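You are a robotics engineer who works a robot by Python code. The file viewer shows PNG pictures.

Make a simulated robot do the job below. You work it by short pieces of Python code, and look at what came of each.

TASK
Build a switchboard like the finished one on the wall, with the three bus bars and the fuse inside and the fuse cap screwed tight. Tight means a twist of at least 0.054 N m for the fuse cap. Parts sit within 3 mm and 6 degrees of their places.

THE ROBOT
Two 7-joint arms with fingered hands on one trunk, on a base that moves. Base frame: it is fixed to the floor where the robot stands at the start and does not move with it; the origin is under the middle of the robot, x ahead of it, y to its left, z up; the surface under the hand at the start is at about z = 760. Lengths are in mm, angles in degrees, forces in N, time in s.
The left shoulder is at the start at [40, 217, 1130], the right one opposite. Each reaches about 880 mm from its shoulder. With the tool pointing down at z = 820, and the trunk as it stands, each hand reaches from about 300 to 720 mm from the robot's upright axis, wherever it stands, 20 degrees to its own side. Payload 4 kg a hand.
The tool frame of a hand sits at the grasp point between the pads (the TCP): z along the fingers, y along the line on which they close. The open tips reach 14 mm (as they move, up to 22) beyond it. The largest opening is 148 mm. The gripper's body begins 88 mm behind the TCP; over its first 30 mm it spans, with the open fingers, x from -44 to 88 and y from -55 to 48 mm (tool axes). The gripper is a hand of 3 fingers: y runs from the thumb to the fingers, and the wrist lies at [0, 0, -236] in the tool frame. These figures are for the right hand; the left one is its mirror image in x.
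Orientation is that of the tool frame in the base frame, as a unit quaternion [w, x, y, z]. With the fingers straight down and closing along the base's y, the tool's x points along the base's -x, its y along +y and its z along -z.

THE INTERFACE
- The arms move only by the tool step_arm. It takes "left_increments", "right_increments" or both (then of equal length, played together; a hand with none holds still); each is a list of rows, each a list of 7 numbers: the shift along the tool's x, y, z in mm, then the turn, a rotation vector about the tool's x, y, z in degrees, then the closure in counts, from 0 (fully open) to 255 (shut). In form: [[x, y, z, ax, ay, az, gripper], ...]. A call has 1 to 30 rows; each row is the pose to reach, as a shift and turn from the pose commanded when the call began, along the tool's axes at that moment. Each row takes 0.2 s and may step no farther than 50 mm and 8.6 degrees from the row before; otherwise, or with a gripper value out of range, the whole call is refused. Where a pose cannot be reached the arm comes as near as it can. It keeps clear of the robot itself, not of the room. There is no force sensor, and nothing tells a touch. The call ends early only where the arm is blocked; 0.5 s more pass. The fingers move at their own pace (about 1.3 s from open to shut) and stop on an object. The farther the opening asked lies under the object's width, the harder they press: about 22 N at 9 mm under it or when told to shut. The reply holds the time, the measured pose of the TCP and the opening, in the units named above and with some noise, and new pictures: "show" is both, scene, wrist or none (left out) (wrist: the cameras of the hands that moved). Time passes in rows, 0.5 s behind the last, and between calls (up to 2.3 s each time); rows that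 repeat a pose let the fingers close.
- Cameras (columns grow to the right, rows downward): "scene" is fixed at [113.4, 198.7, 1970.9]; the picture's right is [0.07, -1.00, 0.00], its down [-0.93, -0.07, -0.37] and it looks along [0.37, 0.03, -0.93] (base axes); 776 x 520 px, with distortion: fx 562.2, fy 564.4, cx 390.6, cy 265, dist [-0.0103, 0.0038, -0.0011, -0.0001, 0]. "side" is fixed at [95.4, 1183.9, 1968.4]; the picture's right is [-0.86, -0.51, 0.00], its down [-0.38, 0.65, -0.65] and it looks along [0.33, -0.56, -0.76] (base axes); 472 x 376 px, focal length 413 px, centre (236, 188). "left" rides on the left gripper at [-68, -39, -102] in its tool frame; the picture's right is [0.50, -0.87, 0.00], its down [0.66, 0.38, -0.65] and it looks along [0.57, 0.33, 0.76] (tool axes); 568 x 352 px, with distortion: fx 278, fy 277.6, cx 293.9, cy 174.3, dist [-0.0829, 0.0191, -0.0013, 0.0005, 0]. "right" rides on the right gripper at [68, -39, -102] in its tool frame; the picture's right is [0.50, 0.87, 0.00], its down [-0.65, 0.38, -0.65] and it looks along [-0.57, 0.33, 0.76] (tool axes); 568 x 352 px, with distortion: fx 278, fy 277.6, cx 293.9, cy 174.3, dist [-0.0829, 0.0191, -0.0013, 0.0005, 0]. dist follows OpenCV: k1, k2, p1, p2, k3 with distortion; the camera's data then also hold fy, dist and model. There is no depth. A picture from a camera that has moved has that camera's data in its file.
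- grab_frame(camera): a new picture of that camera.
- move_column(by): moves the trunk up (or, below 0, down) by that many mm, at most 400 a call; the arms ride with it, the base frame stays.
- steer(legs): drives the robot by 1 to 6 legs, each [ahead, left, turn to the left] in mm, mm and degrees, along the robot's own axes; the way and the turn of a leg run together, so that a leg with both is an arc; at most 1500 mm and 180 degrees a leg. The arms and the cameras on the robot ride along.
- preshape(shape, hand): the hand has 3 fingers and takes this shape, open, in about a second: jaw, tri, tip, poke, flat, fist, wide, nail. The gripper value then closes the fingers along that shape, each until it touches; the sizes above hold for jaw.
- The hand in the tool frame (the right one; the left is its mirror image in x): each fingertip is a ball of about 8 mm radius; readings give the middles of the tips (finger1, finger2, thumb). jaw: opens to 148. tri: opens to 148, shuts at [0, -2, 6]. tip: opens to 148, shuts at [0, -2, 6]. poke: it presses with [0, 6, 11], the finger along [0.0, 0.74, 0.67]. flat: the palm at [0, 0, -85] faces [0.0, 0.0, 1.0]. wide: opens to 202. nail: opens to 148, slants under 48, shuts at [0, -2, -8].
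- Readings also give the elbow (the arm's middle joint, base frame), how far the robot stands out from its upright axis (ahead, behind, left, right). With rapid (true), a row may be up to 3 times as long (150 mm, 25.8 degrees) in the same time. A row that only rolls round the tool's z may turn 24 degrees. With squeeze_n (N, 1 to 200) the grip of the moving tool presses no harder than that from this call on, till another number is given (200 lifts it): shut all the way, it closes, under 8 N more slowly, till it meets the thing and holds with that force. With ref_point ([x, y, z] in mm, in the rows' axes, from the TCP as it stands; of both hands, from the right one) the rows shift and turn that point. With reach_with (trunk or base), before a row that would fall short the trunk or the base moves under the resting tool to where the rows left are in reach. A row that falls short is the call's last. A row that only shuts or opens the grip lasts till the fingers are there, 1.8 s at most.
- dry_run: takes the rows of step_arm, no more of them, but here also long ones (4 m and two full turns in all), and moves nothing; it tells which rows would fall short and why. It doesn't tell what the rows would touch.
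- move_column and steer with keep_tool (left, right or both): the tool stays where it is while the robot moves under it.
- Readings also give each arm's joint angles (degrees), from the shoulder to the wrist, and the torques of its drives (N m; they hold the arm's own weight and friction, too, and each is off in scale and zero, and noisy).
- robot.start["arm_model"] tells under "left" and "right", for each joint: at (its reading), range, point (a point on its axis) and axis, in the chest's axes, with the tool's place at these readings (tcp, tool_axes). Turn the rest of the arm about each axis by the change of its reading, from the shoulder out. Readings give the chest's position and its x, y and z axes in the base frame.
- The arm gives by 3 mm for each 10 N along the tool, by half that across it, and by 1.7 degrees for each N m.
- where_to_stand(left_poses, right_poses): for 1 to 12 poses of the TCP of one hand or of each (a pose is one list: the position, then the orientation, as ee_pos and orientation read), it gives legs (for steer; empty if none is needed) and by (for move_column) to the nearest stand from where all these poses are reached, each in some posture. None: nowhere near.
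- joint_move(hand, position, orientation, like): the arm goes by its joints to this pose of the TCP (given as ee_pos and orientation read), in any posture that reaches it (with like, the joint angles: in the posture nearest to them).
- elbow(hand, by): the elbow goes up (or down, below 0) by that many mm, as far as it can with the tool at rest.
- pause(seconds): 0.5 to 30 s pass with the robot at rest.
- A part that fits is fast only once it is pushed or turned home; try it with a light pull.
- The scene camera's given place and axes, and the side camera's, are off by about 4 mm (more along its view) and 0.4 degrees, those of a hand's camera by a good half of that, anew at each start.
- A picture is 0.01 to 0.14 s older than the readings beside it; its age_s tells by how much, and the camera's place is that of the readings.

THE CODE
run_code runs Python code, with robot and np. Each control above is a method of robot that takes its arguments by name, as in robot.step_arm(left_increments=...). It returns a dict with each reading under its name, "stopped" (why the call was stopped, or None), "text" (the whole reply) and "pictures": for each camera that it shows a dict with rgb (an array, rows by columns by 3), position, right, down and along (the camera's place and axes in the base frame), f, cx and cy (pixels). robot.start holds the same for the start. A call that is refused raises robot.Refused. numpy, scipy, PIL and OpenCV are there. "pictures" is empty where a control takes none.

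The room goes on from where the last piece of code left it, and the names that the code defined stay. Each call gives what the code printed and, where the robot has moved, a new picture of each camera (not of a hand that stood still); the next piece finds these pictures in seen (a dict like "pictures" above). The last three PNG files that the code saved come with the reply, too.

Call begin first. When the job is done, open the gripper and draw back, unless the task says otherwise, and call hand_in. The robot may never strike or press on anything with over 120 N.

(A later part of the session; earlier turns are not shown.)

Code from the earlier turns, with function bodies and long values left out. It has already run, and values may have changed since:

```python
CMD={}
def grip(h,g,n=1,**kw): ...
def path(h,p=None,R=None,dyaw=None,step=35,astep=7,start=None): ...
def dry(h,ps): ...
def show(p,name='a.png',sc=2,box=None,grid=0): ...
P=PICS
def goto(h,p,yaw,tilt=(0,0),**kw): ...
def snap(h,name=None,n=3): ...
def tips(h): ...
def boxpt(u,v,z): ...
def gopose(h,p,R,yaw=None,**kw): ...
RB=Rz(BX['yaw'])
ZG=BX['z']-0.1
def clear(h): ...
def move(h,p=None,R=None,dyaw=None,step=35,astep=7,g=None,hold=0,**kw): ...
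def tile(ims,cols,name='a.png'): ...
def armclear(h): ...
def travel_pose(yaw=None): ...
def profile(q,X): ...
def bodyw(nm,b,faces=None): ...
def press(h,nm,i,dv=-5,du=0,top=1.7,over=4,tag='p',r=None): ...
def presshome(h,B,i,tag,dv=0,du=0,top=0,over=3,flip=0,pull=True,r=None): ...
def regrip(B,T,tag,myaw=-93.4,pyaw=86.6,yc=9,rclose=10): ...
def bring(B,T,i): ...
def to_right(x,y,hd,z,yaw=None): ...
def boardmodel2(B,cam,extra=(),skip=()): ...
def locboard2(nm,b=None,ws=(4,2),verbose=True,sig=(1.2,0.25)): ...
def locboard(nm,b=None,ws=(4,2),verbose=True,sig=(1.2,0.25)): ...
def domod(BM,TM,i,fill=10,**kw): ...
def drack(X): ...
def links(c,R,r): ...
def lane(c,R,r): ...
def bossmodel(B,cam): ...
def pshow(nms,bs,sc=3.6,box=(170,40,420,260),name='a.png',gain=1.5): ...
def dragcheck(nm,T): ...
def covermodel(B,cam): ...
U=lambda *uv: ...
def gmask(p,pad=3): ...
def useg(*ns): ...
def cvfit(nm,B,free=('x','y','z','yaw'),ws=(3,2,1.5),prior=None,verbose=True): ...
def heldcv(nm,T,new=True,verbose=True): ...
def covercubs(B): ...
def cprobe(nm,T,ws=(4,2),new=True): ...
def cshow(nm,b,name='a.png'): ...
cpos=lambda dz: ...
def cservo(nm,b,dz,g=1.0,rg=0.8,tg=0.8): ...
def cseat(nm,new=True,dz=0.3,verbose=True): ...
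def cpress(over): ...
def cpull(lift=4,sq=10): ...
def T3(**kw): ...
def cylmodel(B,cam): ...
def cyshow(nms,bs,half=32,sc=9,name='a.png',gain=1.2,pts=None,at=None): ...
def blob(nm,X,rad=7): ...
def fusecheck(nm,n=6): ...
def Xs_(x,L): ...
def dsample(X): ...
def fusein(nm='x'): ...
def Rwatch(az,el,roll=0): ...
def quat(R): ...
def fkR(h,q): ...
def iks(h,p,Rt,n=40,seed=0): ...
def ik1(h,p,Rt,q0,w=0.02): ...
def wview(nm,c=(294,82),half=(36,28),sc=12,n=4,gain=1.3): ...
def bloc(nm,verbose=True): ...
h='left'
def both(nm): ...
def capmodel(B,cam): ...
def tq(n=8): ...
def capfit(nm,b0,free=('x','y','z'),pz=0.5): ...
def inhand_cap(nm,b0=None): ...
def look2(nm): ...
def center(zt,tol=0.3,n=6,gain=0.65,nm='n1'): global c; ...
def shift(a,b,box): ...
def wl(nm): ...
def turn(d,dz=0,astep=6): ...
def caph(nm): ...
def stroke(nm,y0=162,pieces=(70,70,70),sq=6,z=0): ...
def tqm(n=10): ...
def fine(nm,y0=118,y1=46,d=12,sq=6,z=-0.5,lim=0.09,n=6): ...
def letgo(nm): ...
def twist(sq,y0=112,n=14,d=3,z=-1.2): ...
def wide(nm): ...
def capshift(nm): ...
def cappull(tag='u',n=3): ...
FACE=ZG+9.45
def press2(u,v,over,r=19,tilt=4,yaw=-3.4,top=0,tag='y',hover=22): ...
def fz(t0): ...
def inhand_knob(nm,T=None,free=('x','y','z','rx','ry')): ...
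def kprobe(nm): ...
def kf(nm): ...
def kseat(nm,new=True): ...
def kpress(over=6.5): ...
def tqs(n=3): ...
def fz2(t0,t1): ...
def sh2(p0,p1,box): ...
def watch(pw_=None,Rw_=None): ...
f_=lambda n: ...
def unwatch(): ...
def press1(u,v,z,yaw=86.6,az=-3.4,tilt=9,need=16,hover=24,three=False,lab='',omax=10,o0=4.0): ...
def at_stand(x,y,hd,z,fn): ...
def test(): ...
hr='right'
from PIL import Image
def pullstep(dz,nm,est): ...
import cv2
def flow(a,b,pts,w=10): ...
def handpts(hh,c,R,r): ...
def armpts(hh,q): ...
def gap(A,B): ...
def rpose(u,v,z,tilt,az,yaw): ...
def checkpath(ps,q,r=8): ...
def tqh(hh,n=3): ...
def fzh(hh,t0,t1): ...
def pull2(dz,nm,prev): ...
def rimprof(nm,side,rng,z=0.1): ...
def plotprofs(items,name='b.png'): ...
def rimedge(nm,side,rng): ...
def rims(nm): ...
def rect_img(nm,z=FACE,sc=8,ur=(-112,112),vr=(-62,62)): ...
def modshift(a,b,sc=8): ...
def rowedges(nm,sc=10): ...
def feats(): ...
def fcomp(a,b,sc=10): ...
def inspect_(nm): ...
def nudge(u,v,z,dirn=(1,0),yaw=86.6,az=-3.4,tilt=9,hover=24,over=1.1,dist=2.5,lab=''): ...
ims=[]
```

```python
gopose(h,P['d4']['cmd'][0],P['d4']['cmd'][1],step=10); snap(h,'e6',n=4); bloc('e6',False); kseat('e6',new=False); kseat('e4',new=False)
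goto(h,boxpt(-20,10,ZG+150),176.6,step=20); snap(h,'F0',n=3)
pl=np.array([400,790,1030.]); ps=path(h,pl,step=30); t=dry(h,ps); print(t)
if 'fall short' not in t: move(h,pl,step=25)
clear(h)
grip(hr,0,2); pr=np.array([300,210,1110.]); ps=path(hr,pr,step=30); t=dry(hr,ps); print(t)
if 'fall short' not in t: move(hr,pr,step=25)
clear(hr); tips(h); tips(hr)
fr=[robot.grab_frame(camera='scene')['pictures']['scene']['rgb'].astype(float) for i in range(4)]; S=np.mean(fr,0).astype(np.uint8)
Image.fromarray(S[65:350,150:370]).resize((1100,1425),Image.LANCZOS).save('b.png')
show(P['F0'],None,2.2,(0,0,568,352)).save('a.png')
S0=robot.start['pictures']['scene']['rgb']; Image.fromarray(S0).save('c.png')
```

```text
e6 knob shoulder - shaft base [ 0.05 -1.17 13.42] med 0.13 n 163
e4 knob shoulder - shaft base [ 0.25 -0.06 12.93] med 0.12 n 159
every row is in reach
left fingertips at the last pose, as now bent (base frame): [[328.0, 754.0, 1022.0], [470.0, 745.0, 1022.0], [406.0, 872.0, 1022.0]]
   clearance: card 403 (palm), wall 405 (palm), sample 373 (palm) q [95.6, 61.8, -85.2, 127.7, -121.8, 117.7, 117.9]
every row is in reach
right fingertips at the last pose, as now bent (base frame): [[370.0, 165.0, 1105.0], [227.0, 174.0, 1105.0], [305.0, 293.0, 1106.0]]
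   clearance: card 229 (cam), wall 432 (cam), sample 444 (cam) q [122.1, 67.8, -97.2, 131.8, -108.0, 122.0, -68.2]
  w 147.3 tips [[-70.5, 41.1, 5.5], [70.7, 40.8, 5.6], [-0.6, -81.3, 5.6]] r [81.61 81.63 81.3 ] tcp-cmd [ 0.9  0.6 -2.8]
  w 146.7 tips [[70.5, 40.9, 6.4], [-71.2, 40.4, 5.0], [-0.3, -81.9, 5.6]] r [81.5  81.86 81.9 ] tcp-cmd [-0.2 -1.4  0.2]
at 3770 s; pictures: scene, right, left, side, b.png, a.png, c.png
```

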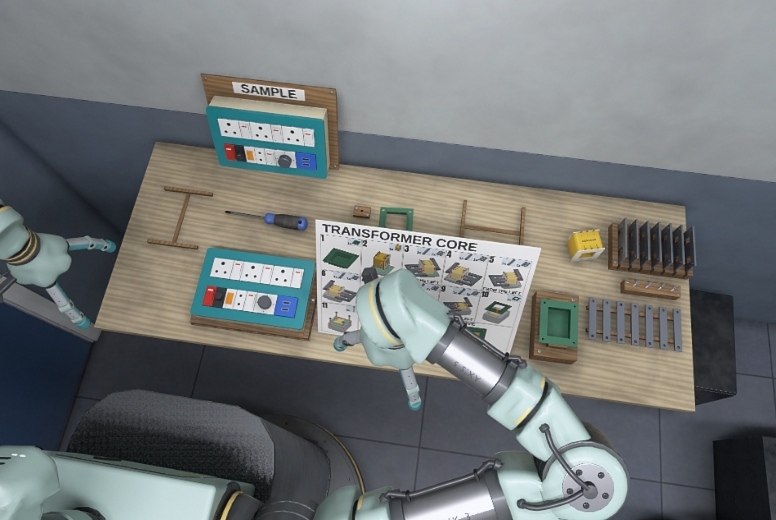

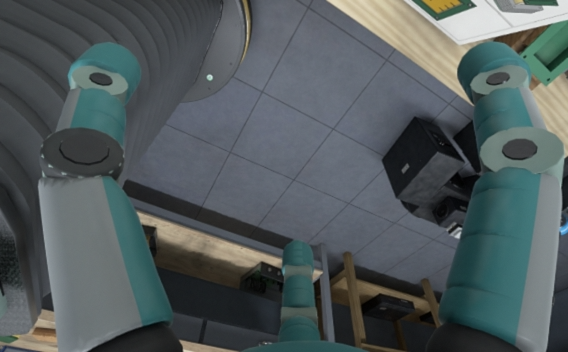

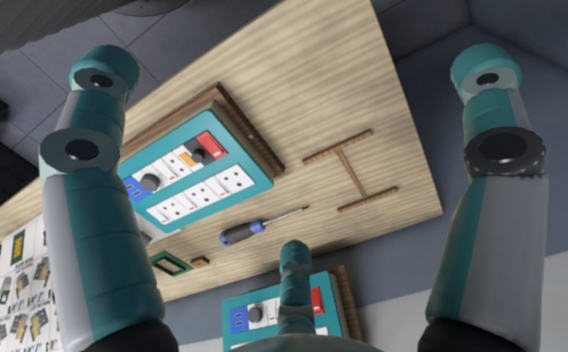

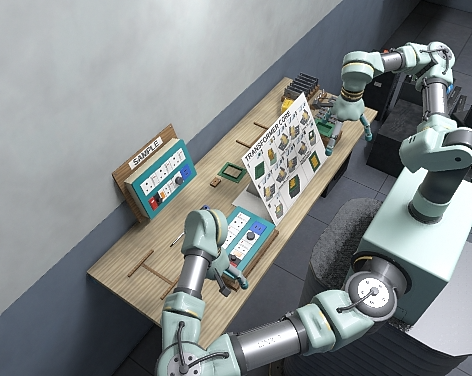

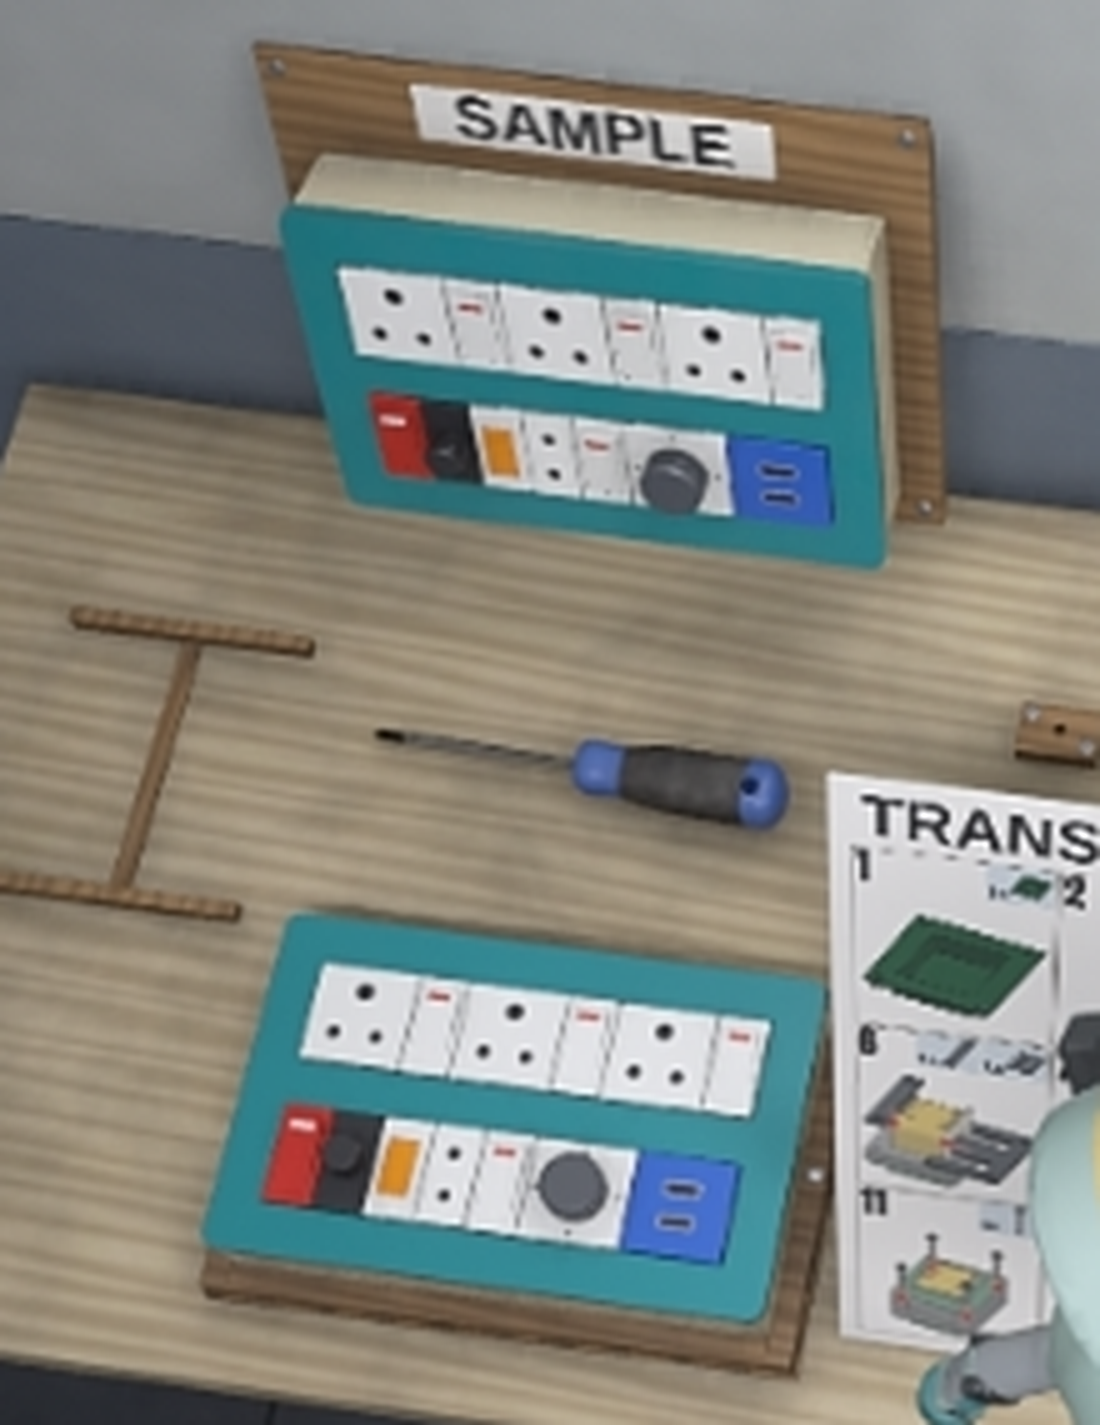

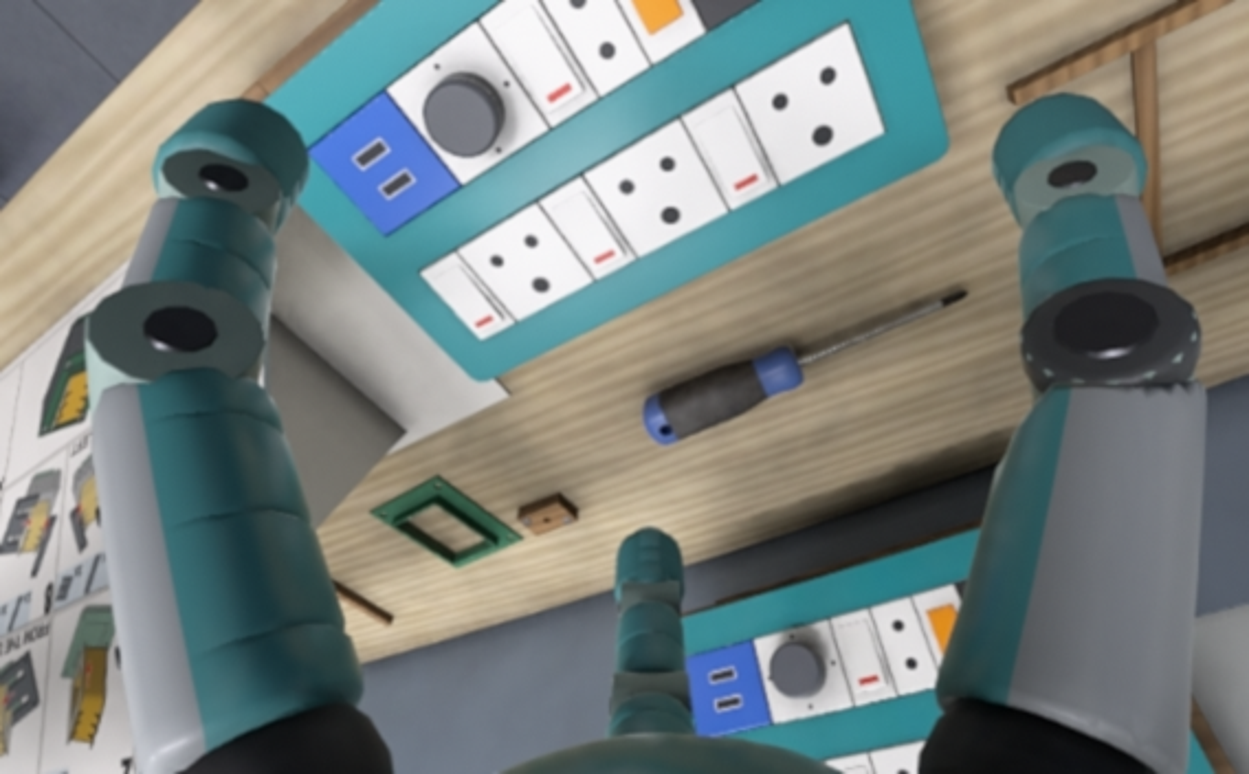

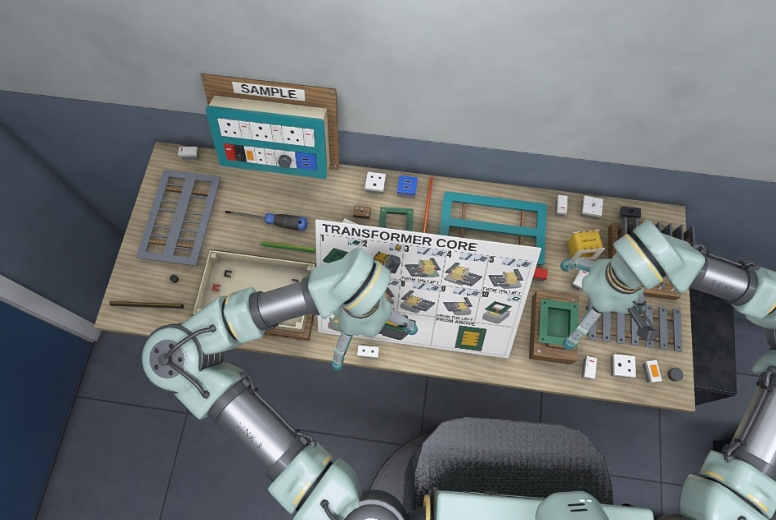

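```python
fcomp('e4','e6')
# shift the picture's camera by the common offset, then measure the knob again
sh=[]
for n,u,v,z,hu,hv in feats():
    if n in ('2s_e','2s_l','2s_r','9p_a','9p_b','10mark','11dot_l','4s_l','4s_r'):
        A,B=[rect_img(x,z=FACE+z,sc=10,ur=(u-hu,u+hu),vr=(v-hv,v+hv)).mean(2) for x in ('e4','e6')]
        M=np.eye(2,3,dtype=np.float32); cc,M=cv2.findTransformECC(A,B,M,cv2.MOTION_TRANSLATION,(3,100,1e-6),None,5); sh.append([M[0,2]/10,-M[1,2]/10,0])
m=np.median(sh,0); print('common offset',m); P['e6']['dx'][:3]-=RB@m; kseat('e6',new=False); fcomp('e4','e6')
Image.fromarray(np.hstack([rect_img(x,sc=12,ur=(5,65),vr=(-60,-2)) for x in ('e4','e6')]).clip(0,255).astype(np.uint8)).save('a.png')
```

```text
e4 e6 cam [-39. -69. 144.] [-38. -68. 142.] 
   0s_r(1.33 0.06) 1mark(1.35 -0.01) 2s_e(1.37 0.02) 2s_l(1.30 0.01) 2s_r(1.34 0.02) 3mark(1.42 0.01) 4s_e(1.44 0.03) 4s_l(1.42 -0.02) 4s_r(1.49 -0.00) 5mark(1.51 0.03) 9p_a(1.29 0.01) 9p_b(1.31 0.01) 10mark(1.32 0.02) 11dot_l(1.37 -0.03) 11dot_f(1.49 -0.11) 11knob(1.36 -0.01) 12usb_a(1.59 -0.08) 12usb_b(1.40 -0.05)
common offset [1.34 0.01 0.  ]
e6 knob shoulder - shaft base [ 0.19 -0.02 13.07] med 0.14 n 163
e4 e6 cam [-39. -69. 144.] [-39. -68. 142.] 
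   0s_r(-0.01 0.05) 1mark(0.01 -0.02) 2s_e(0.03 0.01) 2s_l(-0.04 0.00) 2s_r(-0.00 0.02) 3mark(0.08 0.01) 4s_e(0.11 0.02) 4s_l(0.08 -0.03) 4s_r(0.15 -0.01) 5mark(0.16 0.02) 9p_a(-0.05 -0.00) 9p_b(-0.03 -0.00) 10mark(-0.02 0.01) 11dot_f(0.20 -0.11) 11knob(0.02 -0.02) 12usb_a(0.25 -0.09) 12usb_b(0.09 -0.06)
at 3770 s; pictures: a.png
```

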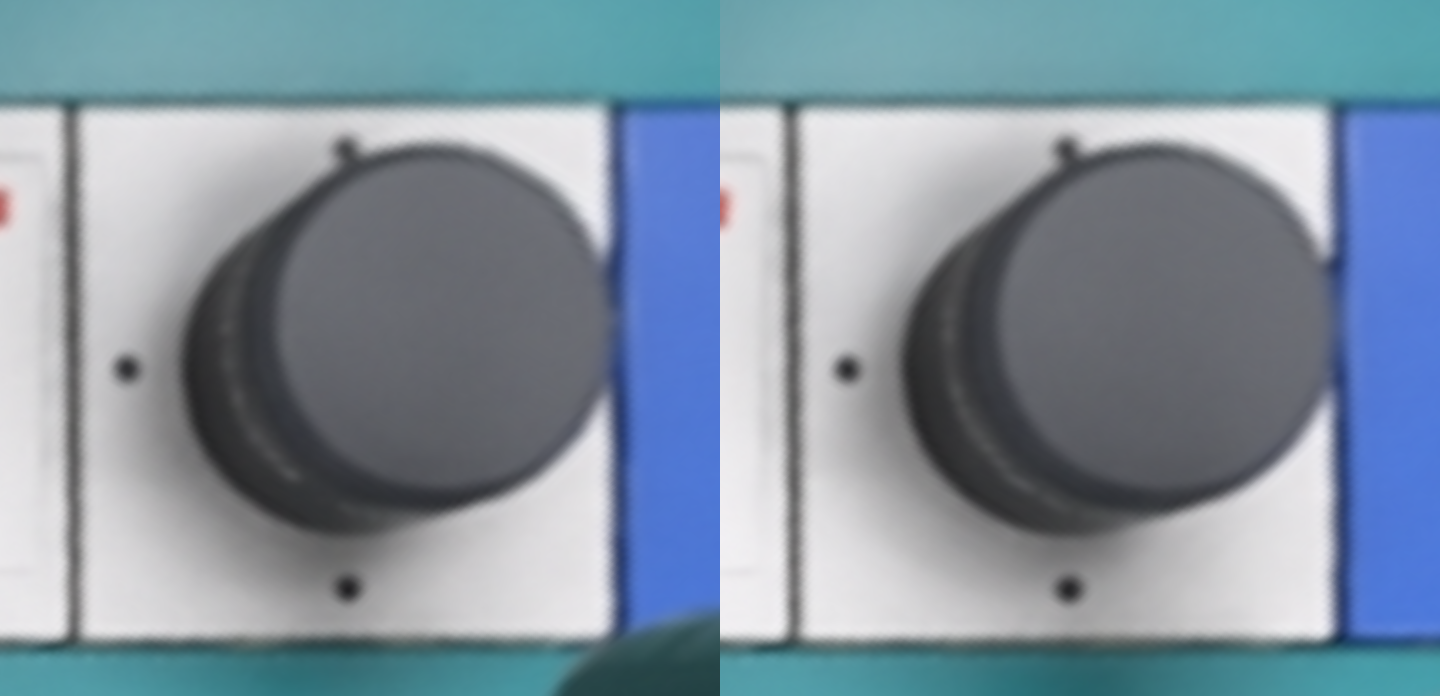

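Request:
hand_in()

```text
Handed in.
```

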